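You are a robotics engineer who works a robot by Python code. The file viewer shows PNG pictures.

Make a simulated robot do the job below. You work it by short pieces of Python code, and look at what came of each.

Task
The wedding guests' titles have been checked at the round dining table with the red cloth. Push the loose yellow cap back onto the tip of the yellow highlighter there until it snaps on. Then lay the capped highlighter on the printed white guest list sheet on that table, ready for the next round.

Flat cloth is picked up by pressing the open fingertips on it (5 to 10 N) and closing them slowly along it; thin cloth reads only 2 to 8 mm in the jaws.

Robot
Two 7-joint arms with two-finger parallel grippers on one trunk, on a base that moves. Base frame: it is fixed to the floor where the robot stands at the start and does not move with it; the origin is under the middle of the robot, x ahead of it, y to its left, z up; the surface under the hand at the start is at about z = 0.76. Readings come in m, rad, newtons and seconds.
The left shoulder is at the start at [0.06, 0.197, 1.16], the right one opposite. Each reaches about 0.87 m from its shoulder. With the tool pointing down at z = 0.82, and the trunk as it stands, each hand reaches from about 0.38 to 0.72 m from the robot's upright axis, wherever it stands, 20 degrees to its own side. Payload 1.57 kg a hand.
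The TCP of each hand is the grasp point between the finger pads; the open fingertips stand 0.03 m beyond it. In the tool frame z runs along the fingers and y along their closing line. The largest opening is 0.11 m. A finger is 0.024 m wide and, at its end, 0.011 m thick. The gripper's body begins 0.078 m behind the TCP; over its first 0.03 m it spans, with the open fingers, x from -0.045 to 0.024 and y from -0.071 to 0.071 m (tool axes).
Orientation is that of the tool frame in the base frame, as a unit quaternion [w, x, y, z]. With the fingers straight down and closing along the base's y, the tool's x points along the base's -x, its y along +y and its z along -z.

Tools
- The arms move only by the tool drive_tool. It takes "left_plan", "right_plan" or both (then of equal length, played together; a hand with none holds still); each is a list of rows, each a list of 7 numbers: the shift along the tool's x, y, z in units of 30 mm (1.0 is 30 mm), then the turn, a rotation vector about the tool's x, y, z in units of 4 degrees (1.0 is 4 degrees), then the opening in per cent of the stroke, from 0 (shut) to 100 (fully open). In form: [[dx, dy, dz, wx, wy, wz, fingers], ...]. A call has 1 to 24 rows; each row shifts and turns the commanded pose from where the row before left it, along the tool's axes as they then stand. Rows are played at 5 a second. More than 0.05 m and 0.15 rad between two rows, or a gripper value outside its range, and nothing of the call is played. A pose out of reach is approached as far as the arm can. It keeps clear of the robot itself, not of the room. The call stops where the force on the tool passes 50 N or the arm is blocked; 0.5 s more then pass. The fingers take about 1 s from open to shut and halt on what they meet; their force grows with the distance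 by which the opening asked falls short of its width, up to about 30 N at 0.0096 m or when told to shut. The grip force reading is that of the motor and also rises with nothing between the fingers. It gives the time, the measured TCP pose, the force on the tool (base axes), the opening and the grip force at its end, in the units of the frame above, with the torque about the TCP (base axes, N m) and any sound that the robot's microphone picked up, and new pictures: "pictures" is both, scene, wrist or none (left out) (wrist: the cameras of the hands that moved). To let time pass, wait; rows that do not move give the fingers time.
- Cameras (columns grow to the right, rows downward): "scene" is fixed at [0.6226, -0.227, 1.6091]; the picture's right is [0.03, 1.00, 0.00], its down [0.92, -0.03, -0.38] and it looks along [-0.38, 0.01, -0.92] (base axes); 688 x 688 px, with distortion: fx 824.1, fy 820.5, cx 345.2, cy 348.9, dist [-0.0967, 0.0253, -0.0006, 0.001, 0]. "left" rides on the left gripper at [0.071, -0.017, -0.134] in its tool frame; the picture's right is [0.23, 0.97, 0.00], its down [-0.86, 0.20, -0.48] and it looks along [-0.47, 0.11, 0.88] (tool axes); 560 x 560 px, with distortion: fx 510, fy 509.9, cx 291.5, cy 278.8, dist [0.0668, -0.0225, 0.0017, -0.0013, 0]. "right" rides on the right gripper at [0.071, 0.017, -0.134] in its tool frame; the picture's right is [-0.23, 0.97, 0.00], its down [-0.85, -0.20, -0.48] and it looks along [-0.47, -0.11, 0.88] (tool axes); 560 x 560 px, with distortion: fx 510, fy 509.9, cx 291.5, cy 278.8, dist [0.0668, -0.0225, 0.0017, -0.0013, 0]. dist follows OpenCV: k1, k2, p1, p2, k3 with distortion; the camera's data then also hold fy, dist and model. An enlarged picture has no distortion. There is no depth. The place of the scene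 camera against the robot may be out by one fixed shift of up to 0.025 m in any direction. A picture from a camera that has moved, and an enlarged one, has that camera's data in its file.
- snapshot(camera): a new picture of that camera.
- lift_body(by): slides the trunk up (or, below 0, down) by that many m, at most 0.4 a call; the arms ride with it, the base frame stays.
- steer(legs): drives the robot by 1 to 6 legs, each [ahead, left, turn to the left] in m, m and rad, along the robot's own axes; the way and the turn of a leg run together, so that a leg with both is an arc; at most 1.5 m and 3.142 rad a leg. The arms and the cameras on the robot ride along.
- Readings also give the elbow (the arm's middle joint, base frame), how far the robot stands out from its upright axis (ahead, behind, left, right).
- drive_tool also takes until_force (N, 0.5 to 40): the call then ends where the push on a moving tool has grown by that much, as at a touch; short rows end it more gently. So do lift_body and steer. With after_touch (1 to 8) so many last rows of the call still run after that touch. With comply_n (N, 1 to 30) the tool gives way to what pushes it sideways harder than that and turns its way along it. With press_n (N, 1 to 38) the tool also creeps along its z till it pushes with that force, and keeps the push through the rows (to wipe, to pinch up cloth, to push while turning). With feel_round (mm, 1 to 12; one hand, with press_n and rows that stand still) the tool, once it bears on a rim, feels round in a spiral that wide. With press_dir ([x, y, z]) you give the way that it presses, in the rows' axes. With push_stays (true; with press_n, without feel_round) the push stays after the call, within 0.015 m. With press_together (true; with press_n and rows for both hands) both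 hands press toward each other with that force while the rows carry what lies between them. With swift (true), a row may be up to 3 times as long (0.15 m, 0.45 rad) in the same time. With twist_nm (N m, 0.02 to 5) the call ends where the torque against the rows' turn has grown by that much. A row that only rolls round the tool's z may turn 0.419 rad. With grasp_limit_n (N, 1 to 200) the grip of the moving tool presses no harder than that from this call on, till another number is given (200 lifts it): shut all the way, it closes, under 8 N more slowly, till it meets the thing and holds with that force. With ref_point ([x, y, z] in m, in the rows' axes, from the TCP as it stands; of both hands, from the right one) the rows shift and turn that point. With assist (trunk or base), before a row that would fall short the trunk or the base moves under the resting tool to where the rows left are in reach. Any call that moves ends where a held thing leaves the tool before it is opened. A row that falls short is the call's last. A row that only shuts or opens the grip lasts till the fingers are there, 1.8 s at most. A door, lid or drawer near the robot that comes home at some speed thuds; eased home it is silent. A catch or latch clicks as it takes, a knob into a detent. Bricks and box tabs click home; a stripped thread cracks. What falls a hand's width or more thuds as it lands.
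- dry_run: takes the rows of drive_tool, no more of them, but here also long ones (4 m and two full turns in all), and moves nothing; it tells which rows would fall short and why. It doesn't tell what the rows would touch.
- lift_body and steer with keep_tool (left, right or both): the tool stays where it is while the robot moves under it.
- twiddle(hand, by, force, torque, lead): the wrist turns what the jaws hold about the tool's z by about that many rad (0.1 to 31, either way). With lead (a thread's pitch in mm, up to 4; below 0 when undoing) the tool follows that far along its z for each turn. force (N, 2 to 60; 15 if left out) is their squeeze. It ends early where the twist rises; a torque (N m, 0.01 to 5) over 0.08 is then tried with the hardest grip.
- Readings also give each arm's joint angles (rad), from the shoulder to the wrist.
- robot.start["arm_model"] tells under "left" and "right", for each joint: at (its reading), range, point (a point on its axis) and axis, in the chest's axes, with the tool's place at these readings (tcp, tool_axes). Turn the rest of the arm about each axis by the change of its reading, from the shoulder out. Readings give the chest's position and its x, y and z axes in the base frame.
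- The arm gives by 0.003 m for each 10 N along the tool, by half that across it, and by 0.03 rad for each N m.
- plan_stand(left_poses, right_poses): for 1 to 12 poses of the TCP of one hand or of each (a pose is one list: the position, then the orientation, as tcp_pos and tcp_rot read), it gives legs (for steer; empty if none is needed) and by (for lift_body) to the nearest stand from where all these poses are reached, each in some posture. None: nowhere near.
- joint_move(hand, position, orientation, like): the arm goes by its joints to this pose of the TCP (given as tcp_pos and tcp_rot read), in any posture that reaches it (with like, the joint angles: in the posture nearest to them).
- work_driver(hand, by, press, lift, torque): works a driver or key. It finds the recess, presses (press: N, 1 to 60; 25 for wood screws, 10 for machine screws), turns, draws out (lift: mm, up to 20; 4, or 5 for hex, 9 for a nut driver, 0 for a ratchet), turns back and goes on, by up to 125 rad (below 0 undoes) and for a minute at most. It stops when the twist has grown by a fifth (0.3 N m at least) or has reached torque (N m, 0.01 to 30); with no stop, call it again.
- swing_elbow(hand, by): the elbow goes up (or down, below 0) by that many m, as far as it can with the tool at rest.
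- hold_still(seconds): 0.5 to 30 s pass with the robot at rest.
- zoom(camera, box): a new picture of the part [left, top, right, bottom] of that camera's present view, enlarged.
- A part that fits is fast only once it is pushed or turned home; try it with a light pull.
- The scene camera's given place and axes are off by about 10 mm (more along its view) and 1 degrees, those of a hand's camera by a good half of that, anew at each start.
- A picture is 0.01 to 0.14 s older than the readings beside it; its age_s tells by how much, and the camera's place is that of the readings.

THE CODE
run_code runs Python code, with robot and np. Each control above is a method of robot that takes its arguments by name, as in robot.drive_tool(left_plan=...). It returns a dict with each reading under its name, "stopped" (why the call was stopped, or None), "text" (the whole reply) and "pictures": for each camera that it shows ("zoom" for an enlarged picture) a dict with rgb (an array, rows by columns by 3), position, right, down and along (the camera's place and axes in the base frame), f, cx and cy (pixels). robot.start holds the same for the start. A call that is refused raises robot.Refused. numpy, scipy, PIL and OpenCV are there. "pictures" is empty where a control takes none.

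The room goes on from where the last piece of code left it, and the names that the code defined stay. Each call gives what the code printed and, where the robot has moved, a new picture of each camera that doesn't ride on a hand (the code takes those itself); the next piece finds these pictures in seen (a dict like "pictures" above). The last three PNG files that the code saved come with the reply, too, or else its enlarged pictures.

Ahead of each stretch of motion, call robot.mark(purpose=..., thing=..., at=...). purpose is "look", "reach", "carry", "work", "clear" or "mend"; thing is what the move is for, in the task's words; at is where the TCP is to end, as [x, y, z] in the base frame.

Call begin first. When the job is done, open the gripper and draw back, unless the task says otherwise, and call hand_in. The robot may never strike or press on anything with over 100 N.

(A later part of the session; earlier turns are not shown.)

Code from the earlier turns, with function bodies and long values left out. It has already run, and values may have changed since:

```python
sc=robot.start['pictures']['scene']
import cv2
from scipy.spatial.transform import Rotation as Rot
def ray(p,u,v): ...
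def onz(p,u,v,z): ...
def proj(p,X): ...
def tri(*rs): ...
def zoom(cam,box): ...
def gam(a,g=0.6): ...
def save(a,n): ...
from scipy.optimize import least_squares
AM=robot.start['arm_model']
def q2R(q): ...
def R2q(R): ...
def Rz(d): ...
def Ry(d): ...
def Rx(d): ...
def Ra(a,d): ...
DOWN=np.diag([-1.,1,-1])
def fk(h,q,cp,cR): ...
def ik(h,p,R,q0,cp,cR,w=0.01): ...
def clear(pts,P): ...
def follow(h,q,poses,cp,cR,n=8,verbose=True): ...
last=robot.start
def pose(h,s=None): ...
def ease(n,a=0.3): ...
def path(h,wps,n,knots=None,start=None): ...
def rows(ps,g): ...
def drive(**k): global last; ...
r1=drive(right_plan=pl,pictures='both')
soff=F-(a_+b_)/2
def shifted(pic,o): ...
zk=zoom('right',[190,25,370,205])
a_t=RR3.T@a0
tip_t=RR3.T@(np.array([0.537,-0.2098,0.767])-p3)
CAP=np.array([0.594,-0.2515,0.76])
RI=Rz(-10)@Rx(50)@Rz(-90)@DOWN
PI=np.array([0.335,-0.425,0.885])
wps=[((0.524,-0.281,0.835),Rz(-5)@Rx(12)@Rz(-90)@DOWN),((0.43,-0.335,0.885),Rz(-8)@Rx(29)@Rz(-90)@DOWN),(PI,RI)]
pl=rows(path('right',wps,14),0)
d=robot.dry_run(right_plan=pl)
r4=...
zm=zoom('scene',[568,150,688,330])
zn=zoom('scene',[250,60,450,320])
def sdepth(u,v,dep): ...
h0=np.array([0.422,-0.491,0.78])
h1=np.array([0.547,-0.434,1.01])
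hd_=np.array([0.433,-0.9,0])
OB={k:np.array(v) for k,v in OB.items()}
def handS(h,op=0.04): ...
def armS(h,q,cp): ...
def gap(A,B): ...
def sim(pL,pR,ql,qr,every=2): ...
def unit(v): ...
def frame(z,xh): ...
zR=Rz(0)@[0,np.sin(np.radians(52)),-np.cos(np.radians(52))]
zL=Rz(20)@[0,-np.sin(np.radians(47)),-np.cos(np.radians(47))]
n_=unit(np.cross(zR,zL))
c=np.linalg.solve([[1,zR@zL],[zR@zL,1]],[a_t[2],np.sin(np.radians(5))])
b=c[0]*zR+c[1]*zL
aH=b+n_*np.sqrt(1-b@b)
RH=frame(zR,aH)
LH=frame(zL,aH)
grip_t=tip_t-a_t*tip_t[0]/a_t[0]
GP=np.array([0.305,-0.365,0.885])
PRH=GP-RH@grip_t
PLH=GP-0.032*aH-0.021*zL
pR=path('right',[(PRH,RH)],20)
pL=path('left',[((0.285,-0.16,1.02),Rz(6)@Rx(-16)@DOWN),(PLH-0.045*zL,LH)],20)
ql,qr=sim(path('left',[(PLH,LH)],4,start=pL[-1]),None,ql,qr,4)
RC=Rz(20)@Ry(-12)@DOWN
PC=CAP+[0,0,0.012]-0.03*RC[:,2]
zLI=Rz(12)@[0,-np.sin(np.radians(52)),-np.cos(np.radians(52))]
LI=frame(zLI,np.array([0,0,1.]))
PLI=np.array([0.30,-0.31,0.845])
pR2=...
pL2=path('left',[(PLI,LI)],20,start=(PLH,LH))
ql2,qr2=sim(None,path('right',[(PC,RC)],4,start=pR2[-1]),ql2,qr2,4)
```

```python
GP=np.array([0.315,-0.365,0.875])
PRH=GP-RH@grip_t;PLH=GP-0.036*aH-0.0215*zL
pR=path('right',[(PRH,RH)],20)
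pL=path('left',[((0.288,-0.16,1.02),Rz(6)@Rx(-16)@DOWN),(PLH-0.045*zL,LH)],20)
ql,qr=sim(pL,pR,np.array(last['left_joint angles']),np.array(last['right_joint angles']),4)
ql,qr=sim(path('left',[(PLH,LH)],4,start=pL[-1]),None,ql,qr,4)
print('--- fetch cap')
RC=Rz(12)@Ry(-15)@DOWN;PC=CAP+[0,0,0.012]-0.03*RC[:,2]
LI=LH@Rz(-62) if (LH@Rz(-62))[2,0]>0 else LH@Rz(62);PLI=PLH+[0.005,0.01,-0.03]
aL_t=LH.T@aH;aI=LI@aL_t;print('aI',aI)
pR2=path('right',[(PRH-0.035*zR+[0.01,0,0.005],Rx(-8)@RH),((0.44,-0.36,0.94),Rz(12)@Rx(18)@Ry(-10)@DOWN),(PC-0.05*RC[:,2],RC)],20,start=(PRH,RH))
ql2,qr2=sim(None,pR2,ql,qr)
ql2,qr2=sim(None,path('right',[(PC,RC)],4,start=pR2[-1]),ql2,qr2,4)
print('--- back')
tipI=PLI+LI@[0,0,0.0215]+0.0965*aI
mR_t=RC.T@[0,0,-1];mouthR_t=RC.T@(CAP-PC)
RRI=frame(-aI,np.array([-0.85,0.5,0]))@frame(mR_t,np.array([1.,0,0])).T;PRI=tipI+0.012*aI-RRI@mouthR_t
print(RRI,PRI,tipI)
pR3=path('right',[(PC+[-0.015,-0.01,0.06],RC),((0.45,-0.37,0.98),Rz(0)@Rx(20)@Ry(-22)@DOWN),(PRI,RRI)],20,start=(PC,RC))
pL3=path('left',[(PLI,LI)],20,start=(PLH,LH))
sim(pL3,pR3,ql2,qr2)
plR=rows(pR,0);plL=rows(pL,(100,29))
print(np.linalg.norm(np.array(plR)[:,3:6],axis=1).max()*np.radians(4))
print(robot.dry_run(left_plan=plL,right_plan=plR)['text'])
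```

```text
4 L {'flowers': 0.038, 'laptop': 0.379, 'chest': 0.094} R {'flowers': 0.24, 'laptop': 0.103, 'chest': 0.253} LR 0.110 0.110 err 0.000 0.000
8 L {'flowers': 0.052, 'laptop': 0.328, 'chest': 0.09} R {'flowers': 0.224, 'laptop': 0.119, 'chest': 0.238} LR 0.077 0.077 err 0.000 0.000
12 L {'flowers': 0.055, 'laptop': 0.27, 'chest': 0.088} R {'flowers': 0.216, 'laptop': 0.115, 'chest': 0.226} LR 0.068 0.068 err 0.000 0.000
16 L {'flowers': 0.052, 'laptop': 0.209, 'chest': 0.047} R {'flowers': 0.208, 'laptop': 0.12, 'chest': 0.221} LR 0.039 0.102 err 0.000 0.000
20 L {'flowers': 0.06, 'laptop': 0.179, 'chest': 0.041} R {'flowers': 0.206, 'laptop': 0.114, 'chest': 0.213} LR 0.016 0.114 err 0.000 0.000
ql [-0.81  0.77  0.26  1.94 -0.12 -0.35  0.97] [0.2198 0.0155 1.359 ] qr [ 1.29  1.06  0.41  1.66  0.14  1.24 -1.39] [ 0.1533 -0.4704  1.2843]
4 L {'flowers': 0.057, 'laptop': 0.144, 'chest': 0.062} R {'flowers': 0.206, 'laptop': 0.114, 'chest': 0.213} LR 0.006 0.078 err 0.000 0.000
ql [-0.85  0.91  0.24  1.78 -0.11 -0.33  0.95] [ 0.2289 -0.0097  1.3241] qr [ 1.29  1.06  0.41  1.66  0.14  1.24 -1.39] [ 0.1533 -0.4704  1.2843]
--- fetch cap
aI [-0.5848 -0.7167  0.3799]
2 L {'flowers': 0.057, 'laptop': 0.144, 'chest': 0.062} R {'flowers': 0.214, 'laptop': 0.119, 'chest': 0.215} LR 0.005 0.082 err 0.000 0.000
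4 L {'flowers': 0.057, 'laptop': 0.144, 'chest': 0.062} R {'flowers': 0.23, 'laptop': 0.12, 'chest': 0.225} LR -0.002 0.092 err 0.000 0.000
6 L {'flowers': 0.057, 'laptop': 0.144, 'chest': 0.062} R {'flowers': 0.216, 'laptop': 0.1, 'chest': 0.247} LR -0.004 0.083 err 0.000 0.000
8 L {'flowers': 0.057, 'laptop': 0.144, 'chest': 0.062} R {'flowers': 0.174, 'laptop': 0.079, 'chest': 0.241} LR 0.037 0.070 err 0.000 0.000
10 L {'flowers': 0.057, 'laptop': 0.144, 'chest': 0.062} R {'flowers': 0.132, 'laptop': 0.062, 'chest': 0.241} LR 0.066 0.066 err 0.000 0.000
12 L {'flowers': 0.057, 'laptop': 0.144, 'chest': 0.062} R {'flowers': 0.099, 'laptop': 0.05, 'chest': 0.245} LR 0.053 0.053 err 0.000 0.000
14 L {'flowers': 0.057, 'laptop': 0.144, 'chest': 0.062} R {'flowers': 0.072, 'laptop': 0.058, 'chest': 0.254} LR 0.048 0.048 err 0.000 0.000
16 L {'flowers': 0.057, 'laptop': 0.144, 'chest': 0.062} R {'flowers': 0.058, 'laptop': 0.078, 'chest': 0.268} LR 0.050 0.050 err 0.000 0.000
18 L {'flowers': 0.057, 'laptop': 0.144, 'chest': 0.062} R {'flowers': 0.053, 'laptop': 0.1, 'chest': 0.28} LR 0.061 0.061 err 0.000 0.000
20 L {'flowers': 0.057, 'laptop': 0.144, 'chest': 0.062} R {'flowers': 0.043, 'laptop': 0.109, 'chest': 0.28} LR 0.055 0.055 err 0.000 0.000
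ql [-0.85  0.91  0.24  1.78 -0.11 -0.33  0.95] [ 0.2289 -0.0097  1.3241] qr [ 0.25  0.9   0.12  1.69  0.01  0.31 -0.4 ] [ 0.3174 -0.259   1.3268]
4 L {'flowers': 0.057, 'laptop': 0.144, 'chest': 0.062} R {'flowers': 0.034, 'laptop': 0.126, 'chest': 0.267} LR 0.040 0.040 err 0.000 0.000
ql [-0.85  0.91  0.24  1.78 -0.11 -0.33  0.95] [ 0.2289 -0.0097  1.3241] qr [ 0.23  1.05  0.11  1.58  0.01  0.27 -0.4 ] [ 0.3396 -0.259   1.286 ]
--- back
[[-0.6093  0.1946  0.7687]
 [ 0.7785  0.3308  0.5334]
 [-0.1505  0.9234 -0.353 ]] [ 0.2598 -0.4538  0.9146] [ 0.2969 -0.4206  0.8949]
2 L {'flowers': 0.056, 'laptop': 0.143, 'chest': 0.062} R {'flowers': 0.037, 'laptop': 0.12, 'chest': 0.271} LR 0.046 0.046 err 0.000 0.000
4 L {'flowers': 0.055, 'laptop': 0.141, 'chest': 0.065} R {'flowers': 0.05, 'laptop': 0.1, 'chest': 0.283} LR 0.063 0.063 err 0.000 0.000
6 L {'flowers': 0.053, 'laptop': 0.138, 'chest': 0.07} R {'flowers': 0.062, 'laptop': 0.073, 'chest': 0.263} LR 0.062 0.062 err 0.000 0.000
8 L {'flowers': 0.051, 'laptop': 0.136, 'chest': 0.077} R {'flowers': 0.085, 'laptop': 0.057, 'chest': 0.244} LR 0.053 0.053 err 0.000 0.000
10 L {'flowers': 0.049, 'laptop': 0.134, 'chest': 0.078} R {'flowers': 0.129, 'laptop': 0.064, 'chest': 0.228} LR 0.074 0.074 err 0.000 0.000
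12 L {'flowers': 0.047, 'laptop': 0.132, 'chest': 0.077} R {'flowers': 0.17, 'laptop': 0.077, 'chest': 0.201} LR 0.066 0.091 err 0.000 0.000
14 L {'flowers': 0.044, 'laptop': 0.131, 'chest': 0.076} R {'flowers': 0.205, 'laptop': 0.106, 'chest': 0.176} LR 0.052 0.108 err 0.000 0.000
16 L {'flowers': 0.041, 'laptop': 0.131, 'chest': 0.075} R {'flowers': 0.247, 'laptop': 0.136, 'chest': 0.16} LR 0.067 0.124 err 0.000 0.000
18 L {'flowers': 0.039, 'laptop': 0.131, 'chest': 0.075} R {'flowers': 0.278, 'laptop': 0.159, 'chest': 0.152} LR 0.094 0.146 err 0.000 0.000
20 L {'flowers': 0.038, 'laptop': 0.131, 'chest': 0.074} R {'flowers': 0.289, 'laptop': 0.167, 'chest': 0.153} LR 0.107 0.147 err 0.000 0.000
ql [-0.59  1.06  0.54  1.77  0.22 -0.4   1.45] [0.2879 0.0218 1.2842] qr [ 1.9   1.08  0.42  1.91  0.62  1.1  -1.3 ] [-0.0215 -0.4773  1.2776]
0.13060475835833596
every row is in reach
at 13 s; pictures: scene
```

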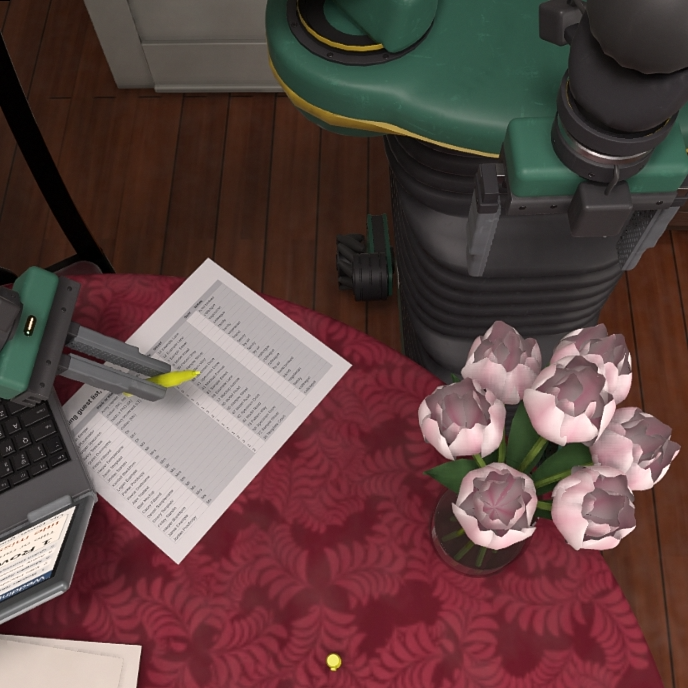

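```python
ex=rows(path('left',[(PLH,LH)],4,start=pL[-1]),29)
d=robot.dry_run(left_plan=plL+ex,right_plan=plR+[[0]*7]*4);print(d['text'])
if 'every row is in reach' in d['text']:
    robot.mark(purpose='reach',thing='yellow highlighter',at=PLH.tolist())
    r5=drive(left_plan=plL,right_plan=plR,pictures='both')
    save(np.hstack([r5['pictures']['left']['rgb'],r5['pictures']['right']['rgb']]),'a.png')
    sc5=r5['pictures']['scene'];u,v=proj(sc5,GP-soff)
    zo=zoom('scene',[u-80,v-90,u+110,v+100]);save(zo,'b.png')
    zp=zoom('left',[170,60,450,340]);save(zp,'c.png')
```

```text
every row is in reach
time_s: 19.8
left_tcp_pos: [0.3308, -0.3141, 0.9356]
left_tcp_rot: [0.153, 0.041, 0.916, -0.368]
left_wrist_force: [0.1, 0.0, -1.0]
left_moment: [-0.02, 0.0, -0.03]
left_opening: 0.0322
left_grasp_force: 0.1
left_joint angles: [-0.183, 1.182, 1.093, 1.962, -2.402, 0.623, 2.67]
left_elbow: [0.3433, 0.1122, 1.259]
right_tcp_pos: [0.3153, -0.3852, 0.8889]
right_tcp_rot: [0.076, -0.161, 0.885, 0.43]
right_wrist_force: [0.3, -0.4, -0.1]
right_moment: [0.02, -0.02, 0.0]
right_opening: 0.0112
right_grasp_force: 29.4
right_joint angles: [1.285, 1.047, 0.407, 1.667, 0.147, 1.241, -1.393]
right_elbow: [0.1531, -0.4667, 1.2849]
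left joints allow a turn about the tool's z of: [1.396, -1.047]
right joints allow a turn about the tool's z of: [5.061, -2.618]
trunk travel left (down, up): [-0.656, 0.334]
robot x, y, heading: [-0.0001, -0.0007, -0.004]
stands out: [0.419, 0.291, 0.272, 0.637]
chest position: [0.0025, -0.0034, 1.16]
chest axes: [[1.0, 0.0, -0.0017], [0.0, 1.0, 0.0028], [0.0017, -0.0028, 1.0]]
at 20 s; pictures: scene, a.png, b.png, c.png
```

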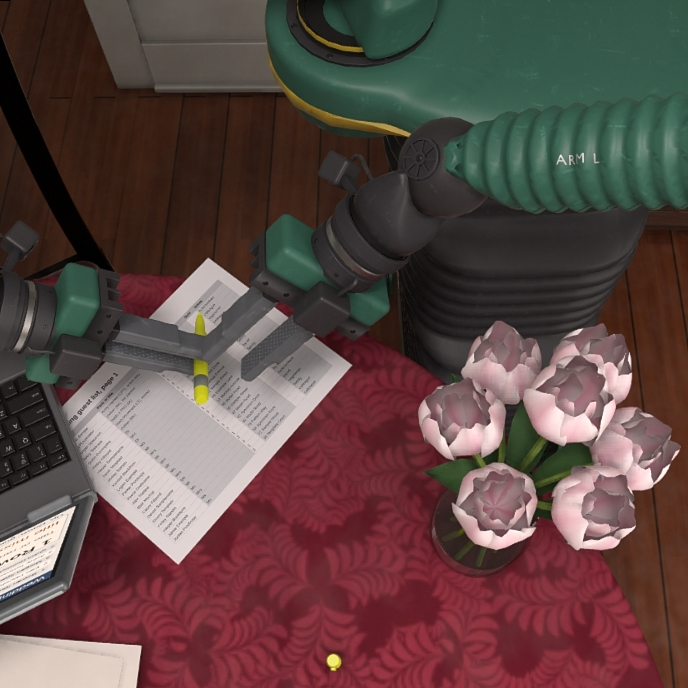

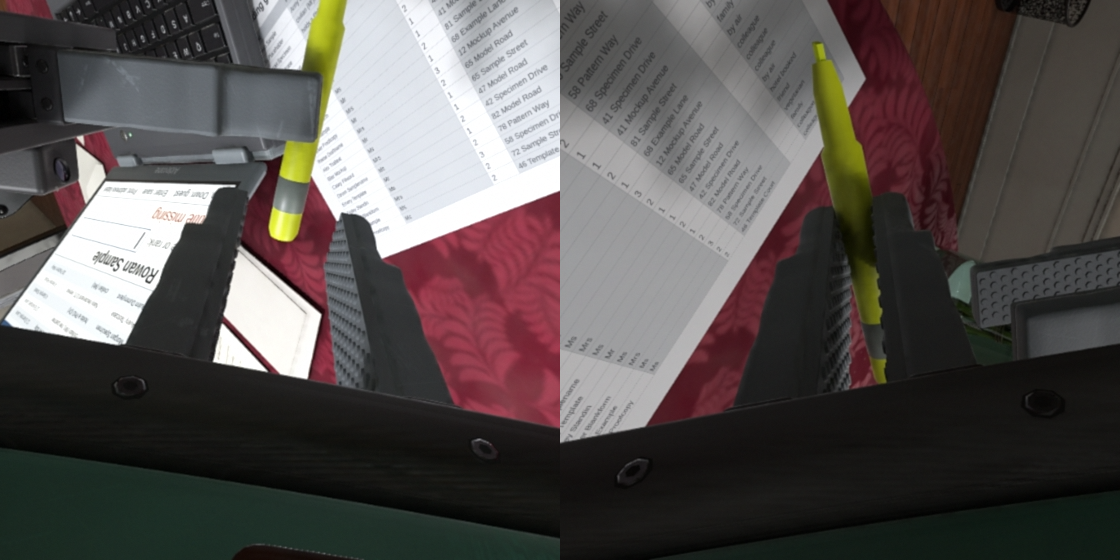

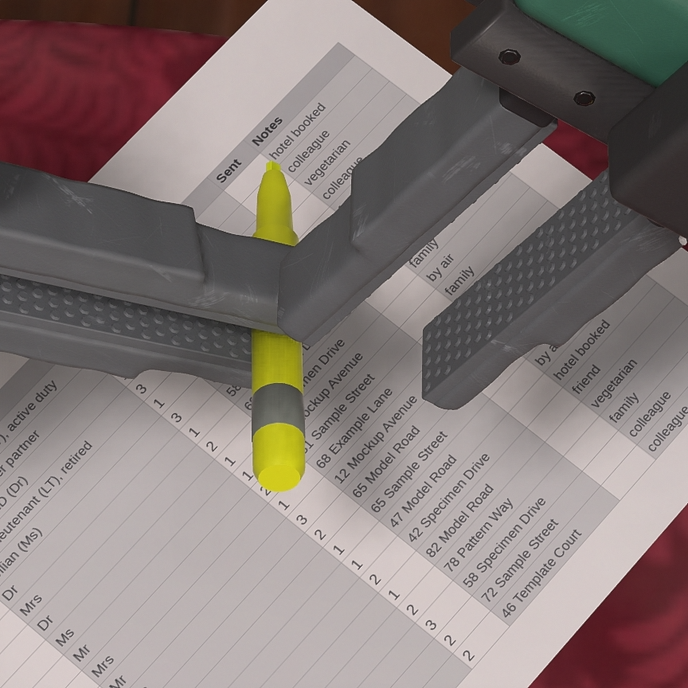

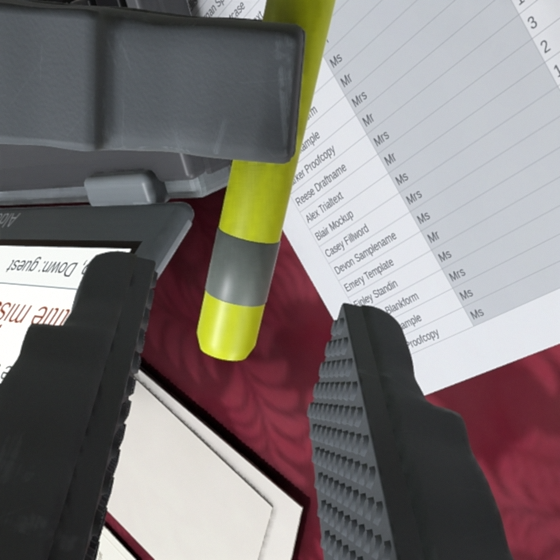

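```python
cp0=np.array(last['chest position']);I3=np.eye(3)
qL5=np.array(last['left_joint angles']);qR5=np.array(last['right_joint angles'])
A=armS('left',qL5,cp0);print({k:round(gap(A[:-8],o),3) for k,o in OB.items()})
a=cv2.cvtColor(sc['rgb'][320:580,415:685],cv2.COLOR_RGB2GRAY).astype(np.float32);b=cv2.cvtColor(sc5['rgb'][320:580,415:685],cv2.COLOR_RGB2GRAY).astype(np.float32)
print('flower shift',cv2.phaseCorrelate(a,b))
def jac(h,q,cp):
    m=AM[h];R=np.eye(3);t=np.zeros(3);ax=[];pt=[]
    for i in range(7):
        p=np.array(m['point'][i]);a=unit(m['axis'][i]);ax.append(R@a);pt.append(R@p+t)
        Ri=Rot.from_rotvec(a*(q[i]-m['at'][i])).as_matrix();t=R@(p-Ri@p)+t;R=R@Ri
    P=R@np.array(m['tcp'])+t
    return np.array([np.r_[np.cross(a,P-p),a] for a,p in zip(ax,pt)]).T,cp+P,R@np.array(m['tool_axes']).T
def dls(h,p,R,q,cp,lam=0.01,it=25):
    rg=np.array(AM[h]['range'])
    for _ in range(it):
        J,P,Q=jac(h,q,cp);e=np.r_[p-P,Rot.from_matrix(R@Q.T).as_rotvec()]
        if np.linalg.norm(e)<1e-4:break
        q=np.clip(q+J.T@np.linalg.solve(J@J.T+lam**2*np.eye(6),e),rg[:,0],rg[:,1])
    return q,np.linalg.norm(e)
for lam in(0.003,0.05):
    q=np.array(r4['left_joint angles'])
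    for i,(p_,R_) in enumerate(pL[1:]):
        q,e=dls('left',p_,R_,q,cp0,lam)
        if i%2 and lam<0.01: print(i,q.round(2),fk('left',q,cp0,I3)[2][3])
    print(lam,q.round(2))
for k,s in enumerate([r1,r4,r5]):
    print(s['right_elbow'])
```

```text
{'flowers': 0.059, 'laptop': 0.183, 'chest': 0.04}
flower shift ((-0.0018631841369369795, -0.006828771610457807), 0.9935866618319957)
1 [-0.45  0.21  0.4   2.07 -0.09  0.87  0.91] [0.1412 0.1413 1.4579]
3 [-0.47  0.23  0.42  2.07 -0.05  0.79  0.95] [0.1451 0.1369 1.456 ]
5 [-0.49  0.27  0.44  2.08 -0.01  0.67  1.  ] [0.1525 0.1294 1.4522]
7 [-0.52  0.32  0.45  2.08  0.01  0.53  1.04] [0.1623 0.1191 1.4463]
9 [-0.57  0.38  0.44  2.08 -0.01  0.36  1.07] [0.1737 0.1049 1.4378]
11 [-0.64  0.45  0.4   2.08 -0.06  0.17  1.09] [0.1846 0.0854 1.4258]
13 [-0.73  0.54  0.32  2.06 -0.11 -0.02  1.08] [0.194  0.0607 1.4094]
15 [-0.8   0.65  0.26  2.01 -0.13 -0.2   1.05] [0.204  0.0355 1.3879]
17 [-0.83  0.74  0.24  1.97 -0.14 -0.32  1.02] [0.2132 0.0183 1.3683]
19 [-0.83  0.77  0.23  1.94 -0.15 -0.36  1.01] [0.2168 0.0124 1.3603]
0.003 [-0.83  0.77  0.23  1.94 -0.15 -0.36  1.01]
0.05 [-0.83  0.77  0.23  1.94 -0.15 -0.36  1.  ]
[0.3321, -0.2222, 1.3111]
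[0.2149, -0.4393, 1.2909]
[0.1531, -0.4667, 1.2849]
at 20 s; pictures: none, as the robot has not moved
```

```python
pl5,RL5=pose('left');pr5,RR5=pose('right')
gw=pr5+RR5@grip_t;aw=RR5@a_t
print('pen in left frame',RL5.T@(gw-pl5),RL5.T@aw)
def onplane(pic,u,v,P,n):
    o,d=ray(pic,u,v);return o+d*((P-o)@n)/(d@n)
Fp=pl5+RL5@[0.012,0,0.03]
a_=onplane(zp,155,260,Fp,RL5[:,2]);b_=onplane(zp,343,303,Fp,RL5[:,2]);loff=Fp-(a_+b_)/2;loff_t=RL5.T@loff;print('left off',loff_t,np.linalg.norm(a_-b_))
zp2=shifted(zp,loff)
for uv in[(224,352),(259,165),(300,5)]: print(RL5.T@(onplane(zp2,*uv,gw,unit(np.cross(aw,RL5[:,1])))-pl5))
for tl,hd,yaw in((22,10,0),(22,10,-20),(25,0,-20),(30,0,-20),(15,0,-20),(45,10,-10),(55,5,-10)):
    z_=Rz(hd)@[0,-np.sin(np.radians(tl)),-np.cos(np.radians(tl))]
    L_=frame(z_,Rz(yaw)@np.array([0,-np.cos(np.radians(tl)),np.sin(np.radians(tl))]))
    P_=np.array([0.275,-0.18,1.13])+0.243*z_
    q=qL5.copy();worst=1;mx=0;m6=9
    for p_,R_ in path('left',[(P_,L_)],16)[1:]:
        q,e=ik('left',p_,R_,q,cp0,I3);worst=min(worst,gap(armS('left',q,cp0),OB['flowers']));mx=max(mx,q[6]);m6=min(m6,q[5])
    print(tl,hd,yaw,q.round(2),fk('left',q,cp0,I3)[2][3],'gap %.3f q7max %.2f q6min %.2f'%(worst,mx,m6),P_,L_@aL_t)
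```

```text
pen in left frame [0.0361 0.001  0.0738] [ 0.9964 -0.0093  0.0843]
left off [-0.0013  0.0016  0.    ] 0.032412908293405436
[-0.0187  0.0018  0.0692]
[ 0.0211 -0.      0.0726]
[0.0514 0.0006 0.0751]
22 10 0 [-0.6   2.48  2.57  1.83 -2.67  1.96  3.  ] [0.2262 0.0583 0.9339] gap 0.025 q7max 3.00 q6min 0.63 [ 0.2908 -0.2696  0.9047] [ 0.006  -0.9578  0.2875]
22 10 -20 [-0.26  2.19  2.02  1.83 -2.28  1.73  3.  ] [0.306  0.0981 0.9932] gap 0.021 q7max 3.00 q6min 0.63 [ 0.2908 -0.2696  0.9047] [-0.3076 -0.9182  0.2497]
25 0 -20 [-0.27  2.21  2.05  1.83 -2.25  1.68  3.  ] [0.302  0.0962 0.9887] gap 0.021 q7max 3.00 q6min 0.62 [ 0.275  -0.2827  0.9098] [-0.3089 -0.8952  0.3213]
30 0 -20 [-0.28  2.23  2.07  1.83 -2.28  1.61  3.  ] [0.2983 0.0944 0.9845] gap 0.021 q7max 3.00 q6min 0.62 [ 0.275  -0.3015  0.9196] [-0.2952 -0.8676  0.4003]
15 0 -20 [-0.26  2.19  2.02  1.83 -2.19  1.83  3.  ] [0.3064 0.0983 0.9938] gap 0.021 q7max 3.00 q6min 0.63 [ 0.275  -0.2429  0.8953] [-0.3291 -0.9308  0.1592]
45 10 -10 [-0.5   2.43  2.42  1.83 -2.62  1.53  3.  ] [0.2461 0.068  0.9438] gap 0.022 q7max 3.00 q6min 0.62 [ 0.3048 -0.3492  0.9582] [-0.108  -0.7756  0.6219]
55 5 -10 [-0.54  2.45  2.48  1.83 -2.58  1.37  3.  ] [0.2377 0.0636 0.9395] gap 0.019 q7max 3.00 q6min 0.61 [ 0.2923 -0.3783  0.9906] [-0.0919 -0.6469  0.757 ]
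at 20 s; pictures: none, as the robot has not moved
```

```python
def ik_el(h,p,R,q0,ey):
    def f(q):
        P,Q,pts=fk(h,q,cp0,I3)
        return np.r_[P-p,0.3*Rot.from_matrix(Q@R.T).as_rotvec(),pts[3][0]-ey]
    s=least_squares(f,q0);return s.x
for W in([0.275,-0.16,1.10],[0.275,-0.20,1.10]):
  for tl,hd,yaw in((5,0,-25),(15,0,-25),(25,0,-25),(25,-20,-25),(35,-20,-25),(25,-30,-40)):
    z_=Rz(hd)@[0,-np.sin(np.radians(tl)),-np.cos(np.radians(tl))]
    L_=frame(z_,Rz(yaw)@np.array([0,-np.cos(np.radians(tl)),np.sin(np.radians(tl))]))
    P_=np.array(W)+0.243*z_
    for ex in(0.34,0.28):
        q=ik_el('left',P_,L_,np.array([-0.3,1.0,0.9,2,-1,0.8,2.3]),ex)
        A=armS('left',q,cp0)
        print(W[1],tl,hd,yaw,q.round(2),fk('left',q,cp0,I3)[2][3].round(2),{k:round(gap(A[:-8],o),3) for k,o in OB.items()},(L_@aL_t).round(2))
```

```text
-0.16 5 0 -25 [-0.23  1.19  1.06  1.9  -1.35  0.91  3.11] [0.34 0.1  1.26] {'flowers': 0.045, 'laptop': 0.298, 'chest': 0.044} [-0.42 -0.91 -0.01]
-0.16 5 0 -25 [-0.5   0.91  0.66  1.9  -0.92  0.58  2.88] [0.28 0.05 1.33] {'flowers': 0.045, 'laptop': 0.298, 'chest': 0.044} [-0.42 -0.91 -0.01]
-0.16 15 0 -25 [-0.23  1.19  1.06  1.9  -1.45  0.75  3.19] [0.34 0.1  1.26] {'flowers': 0.057, 'laptop': 0.267, 'chest': 0.052} [-0.41 -0.9   0.15]
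-0.16 15 0 -25 [-0.5   0.91  0.66  1.9  -1.    0.41  2.97] [0.28 0.05 1.33] {'flowers': 0.057, 'laptop': 0.267, 'chest': 0.052} [-0.41 -0.9   0.15]
-0.16 25 0 -25 [-0.23  1.19  1.06  1.9  -1.59  0.6   3.32] [0.34 0.1  1.26] {'flowers': 0.059, 'laptop': 0.235, 'chest': 0.054} [-0.38 -0.87  0.31]
-0.16 25 0 -25 [-0.5   0.91  0.66  1.9  -1.18  0.24  3.16] [0.28 0.05 1.33] {'flowers': 0.064, 'laptop': 0.235, 'chest': 0.054} [-0.38 -0.87  0.31]
-0.16 25 -20 -25 [-0.23  1.19  1.06  1.9  -1.33  0.55  3.11] [0.34 0.1  1.26] {'flowers': 0.059, 'laptop': 0.261, 'chest': 0.035} [-0.39 -0.85  0.34]
-0.16 25 -20 -25 [-0.5   0.91  0.66  1.9  -0.56  0.25  2.56] [0.28 0.05 1.33] {'flowers': 0.064, 'laptop': 0.261, 'chest': 0.035} [-0.39 -0.85  0.34]
-0.16 35 -20 -25 [-0.23  1.19  1.06  1.9  -1.35  0.38  3.13] [0.34 0.1  1.26] {'flowers': 0.059, 'laptop': 0.249, 'chest': 0.033} [-0.36 -0.79  0.5 ]
-0.16 35 -20 -25 [-0.5   0.91  0.66  1.9   0.15  0.13  1.86] [0.28 0.05 1.33] {'flowers': 0.064, 'laptop': 0.249, 'chest': 0.033} [-0.36 -0.79  0.5 ]
-0.16 25 -30 -40 [-0.23  1.19  1.06  1.9  -1.2   0.56  2.75] [0.34 0.1  1.26] {'flowers': 0.059, 'laptop': 0.277, 'chest': 0.032} [-0.6  -0.73  0.34]
-0.16 25 -30 -40 [-0.5   0.91  0.66  1.9  -0.35  0.3   2.12] [0.28 0.05 1.33] {'flowers': 0.064, 'laptop': 0.277, 'chest': 0.032} [-0.6  -0.73  0.34]
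-0.2 5 0 -25 [-0.3   1.29  1.13  1.74 -1.38  1.02  3.08] [0.34 0.07 1.23] {'flowers': 0.056, 'laptop': 0.266, 'chest': 0.056} [-0.42 -0.91 -0.01]
-0.2 5 0 -25 [-0.57  0.99  0.69  1.74 -0.9   0.67  2.86] [0.28 0.03 1.31] {'flowers': 0.065, 'laptop': 0.266, 'chest': 0.056} [-0.42 -0.91 -0.01]
-0.2 15 0 -25 [-0.3   1.29  1.13  1.74 -1.46  0.86  3.14] [0.34 0.07 1.23] {'flowers': 0.056, 'laptop': 0.234, 'chest': 0.062} [-0.41 -0.9   0.15]
-0.2 15 0 -25 [-0.57  0.99  0.69  1.74 -0.96  0.5   2.92] [0.28 0.03 1.31] {'flowers': 0.078, 'laptop': 0.234, 'chest': 0.062} [-0.41 -0.9   0.15]
-0.2 25 0 -25 [-0.3   1.29  1.13  1.74 -1.57  0.7   3.25] [0.34 0.07 1.23] {'flowers': 0.056, 'laptop': 0.204, 'chest': 0.063} [-0.38 -0.87  0.31]
-0.2 25 0 -25 [-0.57  0.99  0.69  1.74 -1.06  0.33  3.05] [0.28 0.03 1.31] {'flowers': 0.078, 'laptop': 0.204, 'chest': 0.063} [-0.38 -0.87  0.31]
-0.2 25 -20 -25 [-0.3   1.29  1.13  1.74 -1.35  0.67  3.07] [0.34 0.07 1.23] {'flowers': 0.056, 'laptop': 0.233, 'chest': 0.044} [-0.39 -0.85  0.34]
-0.2 25 -20 -25 [-0.57  0.99  0.69  1.74 -0.61  0.34  2.62] [0.28 0.03 1.31] {'flowers': 0.078, 'laptop': 0.233, 'chest': 0.044} [-0.39 -0.85  0.34]
-0.2 35 -20 -25 [-0.3   1.29  1.13  1.74 -1.35  0.49  3.08] [0.34 0.07 1.23] {'flowers': 0.056, 'laptop': 0.225, 'chest': 0.04} [-0.36 -0.79  0.5 ]
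-0.2 35 -20 -25 [-0.57  0.99  0.69  1.74 -0.22  0.19  2.25] [0.28 0.03 1.31] {'flowers': 0.078, 'laptop': 0.225, 'chest': 0.04} [-0.36 -0.79  0.5 ]
-0.2 25 -30 -40 [-0.3   1.29  1.13  1.74 -1.23  0.68  2.74] [0.34 0.07 1.23] {'flowers': 0.056, 'laptop': 0.249, 'chest': 0.041} [-0.6  -0.73  0.34]
-0.2 25 -30 -40 [-0.57  0.99  0.69  1.74 -0.44  0.38  2.22] [0.28 0.03 1.31] {'flowers': 0.078, 'laptop': 0.249, 'chest': 0.041} [-0.6  -0.73  0.34]
at 20 s; pictures: none, as the robot has not moved
```

```python
for W,tl,hd,yaw,ex in(([0.275,-0.165,1.06],50,15,-12,0.32),([0.275,-0.165,1.06],50,15,-12,0.28),([0.275,-0.15,1.08],47,20,-15,0.32)):
    z_=Rz(hd)@[0,-np.sin(np.radians(tl)),-np.cos(np.radians(tl))]
    L_=frame(z_,Rz(yaw)@np.array([0,-np.cos(np.radians(tl)),np.sin(np.radians(tl))]))
    P_=np.array(W)+0.243*z_
    qT=ik_el('left',P_,L_,np.array([-0.3,1.1,1.0,2,0.7,-0.6,0.8]),ex)
    print('target',qT.round(2),P_,L_@aL_t)
    for s in np.linspace(0,1,7):
        q=qL5+s*(qT-qL5);P,Q,pts=fk('left',q,cp0,I3);A=armS('left',q,cp0)
        print('  ',P.round(3),'tip',(P+Q@([0,0,0.0215]+0.0965*aL_t)).round(3),{k:round(gap(A[:-8],o),3) for k,o in OB.items()})
```

```text
target [-0.39  1.13  0.82  1.84  0.37 -0.45  1.68] [ 0.3232 -0.3448  0.9038] [-0.1054 -0.7314  0.6738]
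   [ 0.331 -0.313  0.94 ] tip [ 0.247 -0.338  0.889] {'flowers': 0.059, 'laptop': 0.183, 'chest': 0.04}
   [ 0.272 -0.294  0.9  ] tip [ 0.177 -0.315  0.878] {'flowers': 0.061, 'laptop': 0.225, 'chest': 0.021}
   [ 0.221 -0.295  0.897] tip [ 0.125 -0.324  0.905] {'flowers': 0.057, 'laptop': 0.26, 'chest': 0.024}
   [ 0.199 -0.316  0.912] tip [ 0.114 -0.359  0.946] {'flowers': 0.054, 'laptop': 0.267, 'chest': 0.04}
   [ 0.215 -0.345  0.926] tip [ 0.151 -0.404  0.977] {'flowers': 0.052, 'laptop': 0.241, 'chest': 0.037}
   [ 0.262 -0.36   0.925] tip [ 0.226 -0.435  0.982] {'flowers': 0.049, 'laptop': 0.19, 'chest': 0.059}
   [ 0.323 -0.345  0.904] tip [ 0.317 -0.431  0.955] {'flowers': 0.047, 'laptop': 0.148, 'chest': 0.069}
target [-0.59  0.99  0.55  1.84  0.05 -0.4   2.21] [ 0.3232 -0.3448  0.9038] [-0.1054 -0.7314  0.6738]
   [ 0.331 -0.313  0.94 ] tip [ 0.247 -0.338  0.889] {'flowers': 0.059, 'laptop': 0.183, 'chest': 0.04}
   [ 0.279 -0.291  0.893] tip [ 0.184 -0.315  0.867] {'flowers': 0.062, 'laptop': 0.22, 'chest': 0.018}
   [ 0.234 -0.283  0.876] tip [ 0.139 -0.317  0.876] {'flowers': 0.06, 'laptop': 0.25, 'chest': 0.014}
   [ 0.211 -0.295  0.878] tip [ 0.128 -0.346  0.9  ] {'flowers': 0.058, 'laptop': 0.257, 'chest': 0.032}
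   [ 0.22  -0.319  0.887] tip [ 0.156 -0.388  0.925] {'flowers': 0.057, 'laptop': 0.236, 'chest': 0.048}
   [ 0.259 -0.341  0.896] tip [ 0.223 -0.422  0.943] {'flowers': 0.055, 'laptop': 0.193, 'chest': 0.06}
   [ 0.323 -0.345  0.904] tip [ 0.317 -0.431  0.955] {'flowers': 0.054, 'laptop': 0.148, 'chest': 0.069}
target [-0.34  1.07  0.85  1.92  0.55 -0.49  1.47] [ 0.3358 -0.317   0.9143] [-0.1322 -0.7808  0.6106]
   [ 0.331 -0.313  0.94 ] tip [ 0.247 -0.338  0.889] {'flowers': 0.059, 'laptop': 0.183, 'chest': 0.04}
   [ 0.269 -0.291  0.903] tip [ 0.173 -0.31   0.881] {'flowers': 0.063, 'laptop': 0.231, 'chest': 0.021}
   [ 0.217 -0.291  0.905] tip [ 0.12  -0.317  0.914] {'flowers': 0.061, 'laptop': 0.269, 'chest': 0.028}
   [ 0.197 -0.313  0.926] tip [ 0.112 -0.353  0.961] {'flowers': 0.059, 'laptop': 0.275, 'chest': 0.032}
   [ 0.22  -0.339  0.943] tip [ 0.156 -0.397  0.993] {'flowers': 0.057, 'laptop': 0.245, 'chest': 0.036}
   [ 0.275 -0.346  0.94 ] tip [ 0.237 -0.422  0.994] {'flowers': 0.055, 'laptop': 0.192, 'chest': 0.059}
   [ 0.336 -0.317  0.914] tip [ 0.328 -0.407  0.959] {'flowers': 0.054, 'laptop': 0.163, 'chest': 0.077}
at 20 s; pictures: none, as the robot has not moved
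```

```python
LH2=frame(RL5[:,2],aw)
PLH2=gw-0.035*aw-0.0215*LH2[:,2]
pp=path('left',[(PLH2,LH2)],6)
sim(pp,None,qL5,qR5,6)
r6=drive(left_plan=rows(pp,(29,24)),until_force=5,pictures='both')
zq=zoom('left',[170,60,450,340]);save(zq,'a.png')
zo=zoom('scene',[u-80,v-90,u+110,v+100]);save(zo,'b.png')
pl6,RL6=pose('left');pr6,RR6=pose('right');print(RL6.T@(pr6+RR6@(grip_t-0.035*a_t)-pl6),RL6.T@RR6@a_t)
```

```text
6 L {'flowers': 0.039, 'laptop': 0.143, 'chest': 0.062} R {'flowers': 0.206, 'laptop': 0.116, 'chest': 0.211} LR 0.005 0.076 err 0.000 0.000
ql [-0.29  1.3   1.03  1.78 -2.42  0.59  2.64] [0.3432 0.0793 1.2272] qr [ 1.28  1.05  0.41  1.67  0.15  1.24 -1.39] [ 0.1545 -0.4685  1.2891]
time_s: 22.7
left_tcp_pos: [0.3434, -0.3465, 0.8996]
left_tcp_rot: [0.153, 0.035, 0.916, -0.369]
left_wrist_force: [0.1, 0.1, -0.8]
left_moment: [0.0, -0.02, 0.02]
left_opening: 0.0259
left_grasp_force: 0.0
left_joint angles: [-0.271, 1.323, 1.065, 1.787, -2.428, 0.616, 2.611]
left_elbow: [0.3434, 0.0865, 1.2196]
right_tcp_pos: [0.3149, -0.386, 0.8899]
right_tcp_rot: [0.081, -0.163, 0.884, 0.43]
right_wrist_force: [-0.5, -0.5, -0.1]
right_moment: [0.0, -0.01, 0.03]
right_opening: 0.0112
right_grasp_force: 29.5
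right_joint angles: [1.29, 1.049, 0.408, 1.67, 0.147, 1.236, -1.401]
right_elbow: [0.1517, -0.4688, 1.2875]
left joints allow a turn about the tool's z of: [1.047, -1.047]
trunk travel left (down, up): [-0.656, 0.334]
robot x, y, heading: [-0.0001, -0.0007, -0.004]
stands out: [0.42, 0.291, 0.277, 0.637]
chest position: [0.0026, -0.0036, 1.1596]
chest axes: [[1.0, 0.0, -0.0018], [0.0, 1.0, 0.003], [0.0018, -0.003, 1.0]]
[ 0.0008 -0.0029  0.0204] [0.9962 0.0103 0.0868]
at 23 s; pictures: scene, a.png, b.png
```

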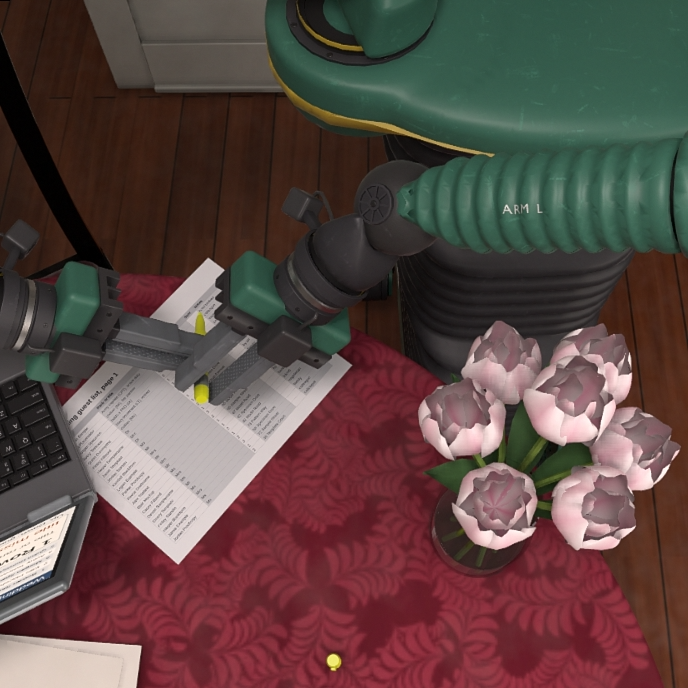

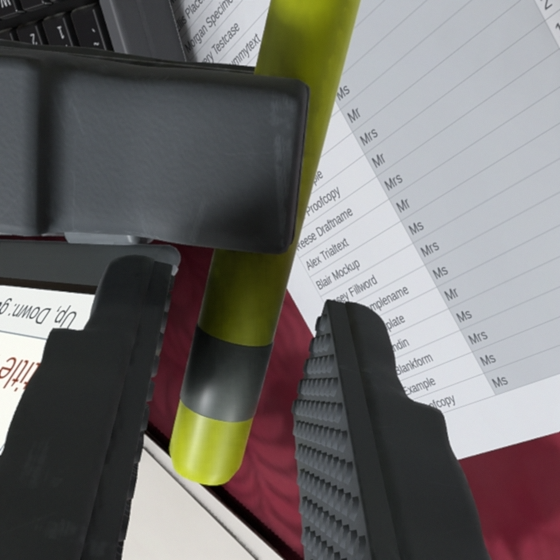

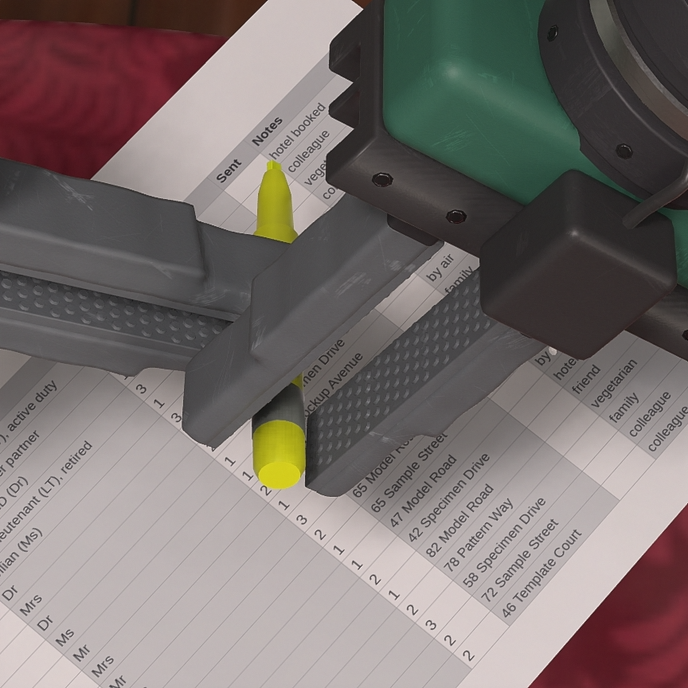

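```python
zq2=shifted(zq,RL6@loff_t)
for uv in[(206,470),(251,252),(315,3)]: print(RL6.T@(onplane(zq2,*uv,pr6+RR6@grip_t,unit(np.cross(RR6@a_t,RL6[:,1])))-pl6))
r7=drive(left_plan=[[0,-0.045,0,0,0,0.07,21],[0,-0.04,0,0,0,0.07,18],[0,0,0,0,0,0,14],[0,0,0,0,0,0,8],[0,0,0,0,0,0,0]],pictures='wrist')
save(r7['pictures']['left'],'a.png')
pl7,RL7=pose('left');pr7,RR7=pose('right');print(RL7.T@(pr7+RR7@(grip_t-0.035*a_t)-pl7),RL7.T@RR7@a_t)
zk3=zoom('right',[190,25,370,205]);save(np.hstack([zk['rgb'],zk3['rgb']]),'b.png')
```

```text
[-0.0171 -0.0005  0.0189]
[ 0.0212 -0.0017  0.0222]
[ 0.058  -0.0011  0.0254]
time_s: 25.1
left_tcp_pos: [0.3414, -0.3479, 0.9012]
left_tcp_rot: [0.154, 0.04, 0.917, -0.367]
left_wrist_force: [0.2, 0.9, 1.0]
left_mean force: [0.23, 1.0, -0.08]
left_moment: [0.06, -0.02, 0.02]
left_opening: 0.0111
left_grasp_force: 29.9
left_joint angles: [-0.279, 1.312, 1.061, 1.782, -2.409, 0.611, 2.597]
left_elbow: [0.3436, 0.0831, 1.2228]
right_tcp_pos: [0.3143, -0.3871, 0.8906]
right_tcp_rot: [0.082, -0.162, 0.884, 0.431]
right_wrist_force: [-0.7, -0.8, 2.7]
right_mean force: [-0.02, -0.66, 1.17]
right_moment: [0.06, -0.05, -0.02]
right_opening: 0.0112
right_grasp_force: 29.2
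right_joint angles: [1.292, 1.047, 0.41, 1.669, 0.148, 1.237, -1.401]
right_elbow: [0.1512, -0.468, 1.2881]
left joints allow a turn about the tool's z of: [0.873, -1.047]
trunk travel left (down, up): [-0.656, 0.334]
robot x, y, heading: [-0.0001, -0.0007, -0.004]
stands out: [0.419, 0.291, 0.277, 0.637]
chest position: [0.0026, -0.0036, 1.1596]
chest axes: [[1.0, 0.0, -0.0018], [0.0, 1.0, 0.0029], [0.0018, -0.0029, 1.0]]
[-0.0004 -0.002   0.0212] [0.9962 0.0024 0.0875]
at 25 s; pictures: scene, a.png, b.png
```

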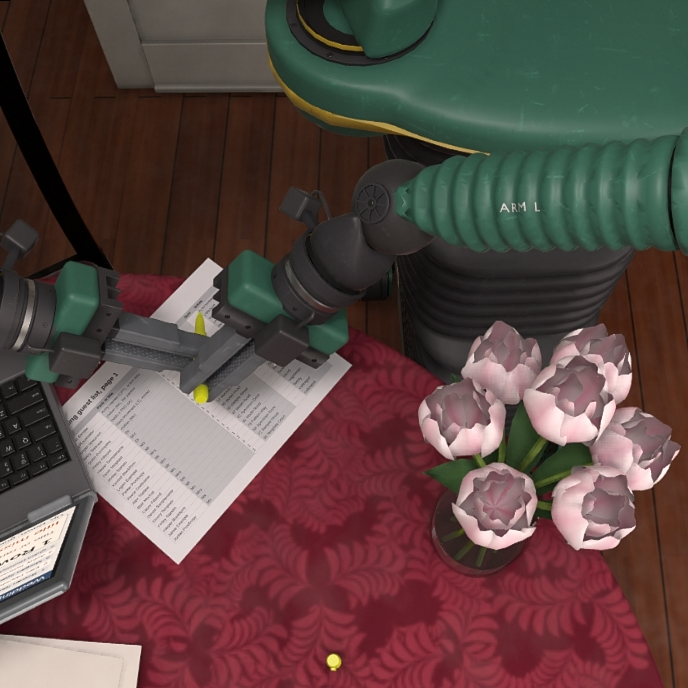

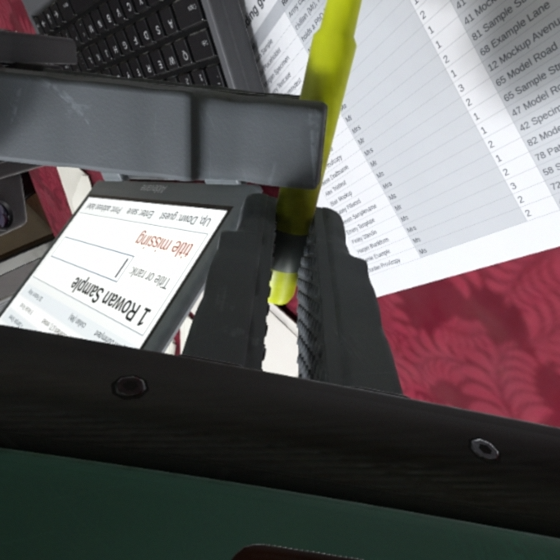

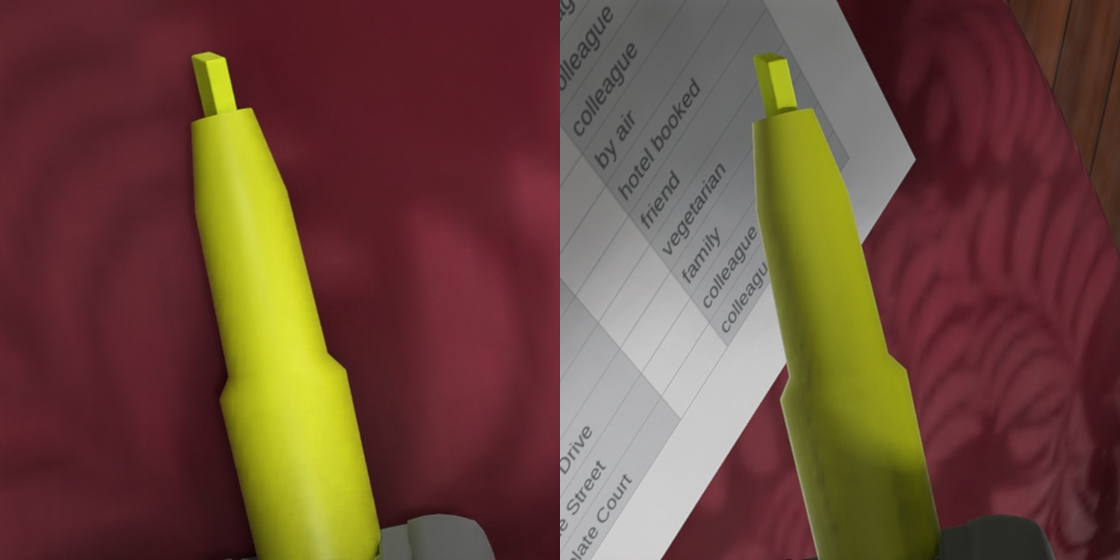

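```python
aL_t=unit((RL7.T@RR7@a_t)*[1,0,1]);tipL_t=(RL7.T@(pr7+RR7@tip_t-pl7))*[1,0,1];print(aL_t,tipL_t)
zL7=zoom('left',[240,0,420,180])
qL7=np.array(last['left_joint angles']);qR7=np.array(last['right_joint angles'])
CAP=np.array([0.5937,-0.2513,0.76])
RC=Rz(20)@Ry(-16)@DOWN
mR_t=RC.T@[0,0,-1];mouthR_t=np.array([0.004,0,0.03])+0.013*mR_t;PC=CAP-RC@mouthR_t;print(mR_t,mouthR_t,PC)
zR=RR7[:,2]
pR2=path('right',[(pr7-0.03*zR,RR7),(pr7-0.045*zR+[0.03,0,0.02],Rx(-6)@RR7@Rz(8)),((0.455,-0.365,0.94),Rz(12)@Rx(20)@Ry(-8)@DOWN),(PC+[-0.004,-0.002,0.05],RC)],21)
ql2,qr2=sim(None,pR2,qL7,qR7,1)
sim(None,path('right',[(PC,RC)],4,start=pR2[-1]),ql2,qr2,4)
pl=[[0,0,0,0,0,0,g] for g in(14,22,28)]+rows(pR2,(30,34))
print(robot.dry_run(right_plan=pl)['text']);print(np.linalg.norm(np.array(pl)[:,:3],axis=1).max()*0.03)
```

```text
[0.9962 0.     0.0875] [ 0.0947 -0.      0.0296]
[0.2756 0.     0.9613] [0.0076 0.     0.0425] [ 0.5895 -0.2528  0.8029]
1 L {'flowers': 0.04, 'laptop': 0.144, 'chest': 0.061} R {'flowers': 0.211, 'laptop': 0.116, 'chest': 0.213} LR 0.007 0.081 err 0.000 0.000
2 L {'flowers': 0.04, 'laptop': 0.144, 'chest': 0.061} R {'flowers': 0.218, 'laptop': 0.12, 'chest': 0.213} LR 0.009 0.088 err 0.000 0.000
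3 L {'flowers': 0.04, 'laptop': 0.144, 'chest': 0.061} R {'flowers': 0.228, 'laptop': 0.126, 'chest': 0.214} LR 0.008 0.098 err 0.000 0.000
4 L {'flowers': 0.04, 'laptop': 0.144, 'chest': 0.061} R {'flowers': 0.235, 'laptop': 0.125, 'chest': 0.221} LR 0.004 0.106 err 0.000 0.000
5 L {'flowers': 0.04, 'laptop': 0.144, 'chest': 0.061} R {'flowers': 0.234, 'laptop': 0.116, 'chest': 0.233} LR 0.001 0.108 err 0.000 0.000
6 L {'flowers': 0.04, 'laptop': 0.144, 'chest': 0.061} R {'flowers': 0.222, 'laptop': 0.104, 'chest': 0.249} LR 0.009 0.107 err 0.000 0.000
7 L {'flowers': 0.04, 'laptop': 0.144, 'chest': 0.061} R {'flowers': 0.208, 'laptop': 0.091, 'chest': 0.265} LR 0.023 0.103 err 0.000 0.000
8 L {'flowers': 0.04, 'laptop': 0.144, 'chest': 0.061} R {'flowers': 0.191, 'laptop': 0.078, 'chest': 0.268} LR 0.039 0.099 err 0.000 0.000
9 L {'flowers': 0.04, 'laptop': 0.144, 'chest': 0.061} R {'flowers': 0.173, 'laptop': 0.067, 'chest': 0.265} LR 0.057 0.095 err 0.000 0.000
10 L {'flowers': 0.04, 'laptop': 0.144, 'chest': 0.061} R {'flowers': 0.156, 'laptop': 0.059, 'chest': 0.262} LR 0.078 0.094 err 0.000 0.000
11 L {'flowers': 0.04, 'laptop': 0.144, 'chest': 0.061} R {'flowers': 0.142, 'laptop': 0.045, 'chest': 0.262} LR 0.082 0.082 err 0.000 0.000
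12 L {'flowers': 0.04, 'laptop': 0.144, 'chest': 0.061} R {'flowers': 0.126, 'laptop': 0.035, 'chest': 0.263} LR 0.072 0.072 err 0.000 0.000
13 L {'flowers': 0.04, 'laptop': 0.144, 'chest': 0.061} R {'flowers': 0.112, 'laptop': 0.033, 'chest': 0.263} LR 0.067 0.067 err 0.000 0.000
14 L {'flowers': 0.04, 'laptop': 0.144, 'chest': 0.061} R {'flowers': 0.096, 'laptop': 0.037, 'chest': 0.266} LR 0.067 0.067 err 0.000 0.000
15 L {'flowers': 0.04, 'laptop': 0.144, 'chest': 0.061} R {'flowers': 0.083, 'laptop': 0.045, 'chest': 0.27} LR 0.061 0.061 err 0.000 0.000
16 L {'flowers': 0.04, 'laptop': 0.144, 'chest': 0.061} R {'flowers': 0.075, 'laptop': 0.057, 'chest': 0.276} LR 0.059 0.059 err 0.000 0.000
17 L {'flowers': 0.04, 'laptop': 0.144, 'chest': 0.061} R {'flowers': 0.068, 'laptop': 0.072, 'chest': 0.282} LR 0.062 0.062 err 0.000 0.000
18 L {'flowers': 0.04, 'laptop': 0.144, 'chest': 0.061} R {'flowers': 0.065, 'laptop': 0.085, 'chest': 0.287} LR 0.067 0.067 err 0.000 0.000
19 L {'flowers': 0.04, 'laptop': 0.144, 'chest': 0.061} R {'flowers': 0.064, 'laptop': 0.097, 'chest': 0.285} LR 0.073 0.073 err 0.000 0.000
20 L {'flowers': 0.04, 'laptop': 0.144, 'chest': 0.061} R {'flowers': 0.058, 'laptop': 0.104, 'chest': 0.284} LR 0.077 0.077 err 0.000 0.000
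21 L {'flowers': 0.04, 'laptop': 0.144, 'chest': 0.061} R {'flowers': 0.056, 'laptop': 0.107, 'chest': 0.283} LR 0.079 0.079 err 0.000 0.000
ql [-0.28  1.31  1.06  1.78 -2.41  0.61  2.6 ] [0.3451 0.0818 1.2237] qr [ 0.31  0.92  0.2   1.64 -0.02  0.35 -0.54] [ 0.3182 -0.275   1.3215]
4 L {'flowers': 0.04, 'laptop': 0.144, 'chest': 0.061} R {'flowers': 0.045, 'laptop': 0.116, 'chest': 0.268} LR 0.085 0.085 err 0.000 0.000
ql [-0.28  1.31  1.06  1.78 -2.41  0.61  2.6 ] [0.3451 0.0818 1.2237] qr [ 0.3   1.06  0.18  1.57 -0.03  0.28 -0.55] [ 0.3376 -0.2767  1.2841]
every row is in reach
0.026056442029114762
at 25 s; pictures: scene, 051_zoom.png
```

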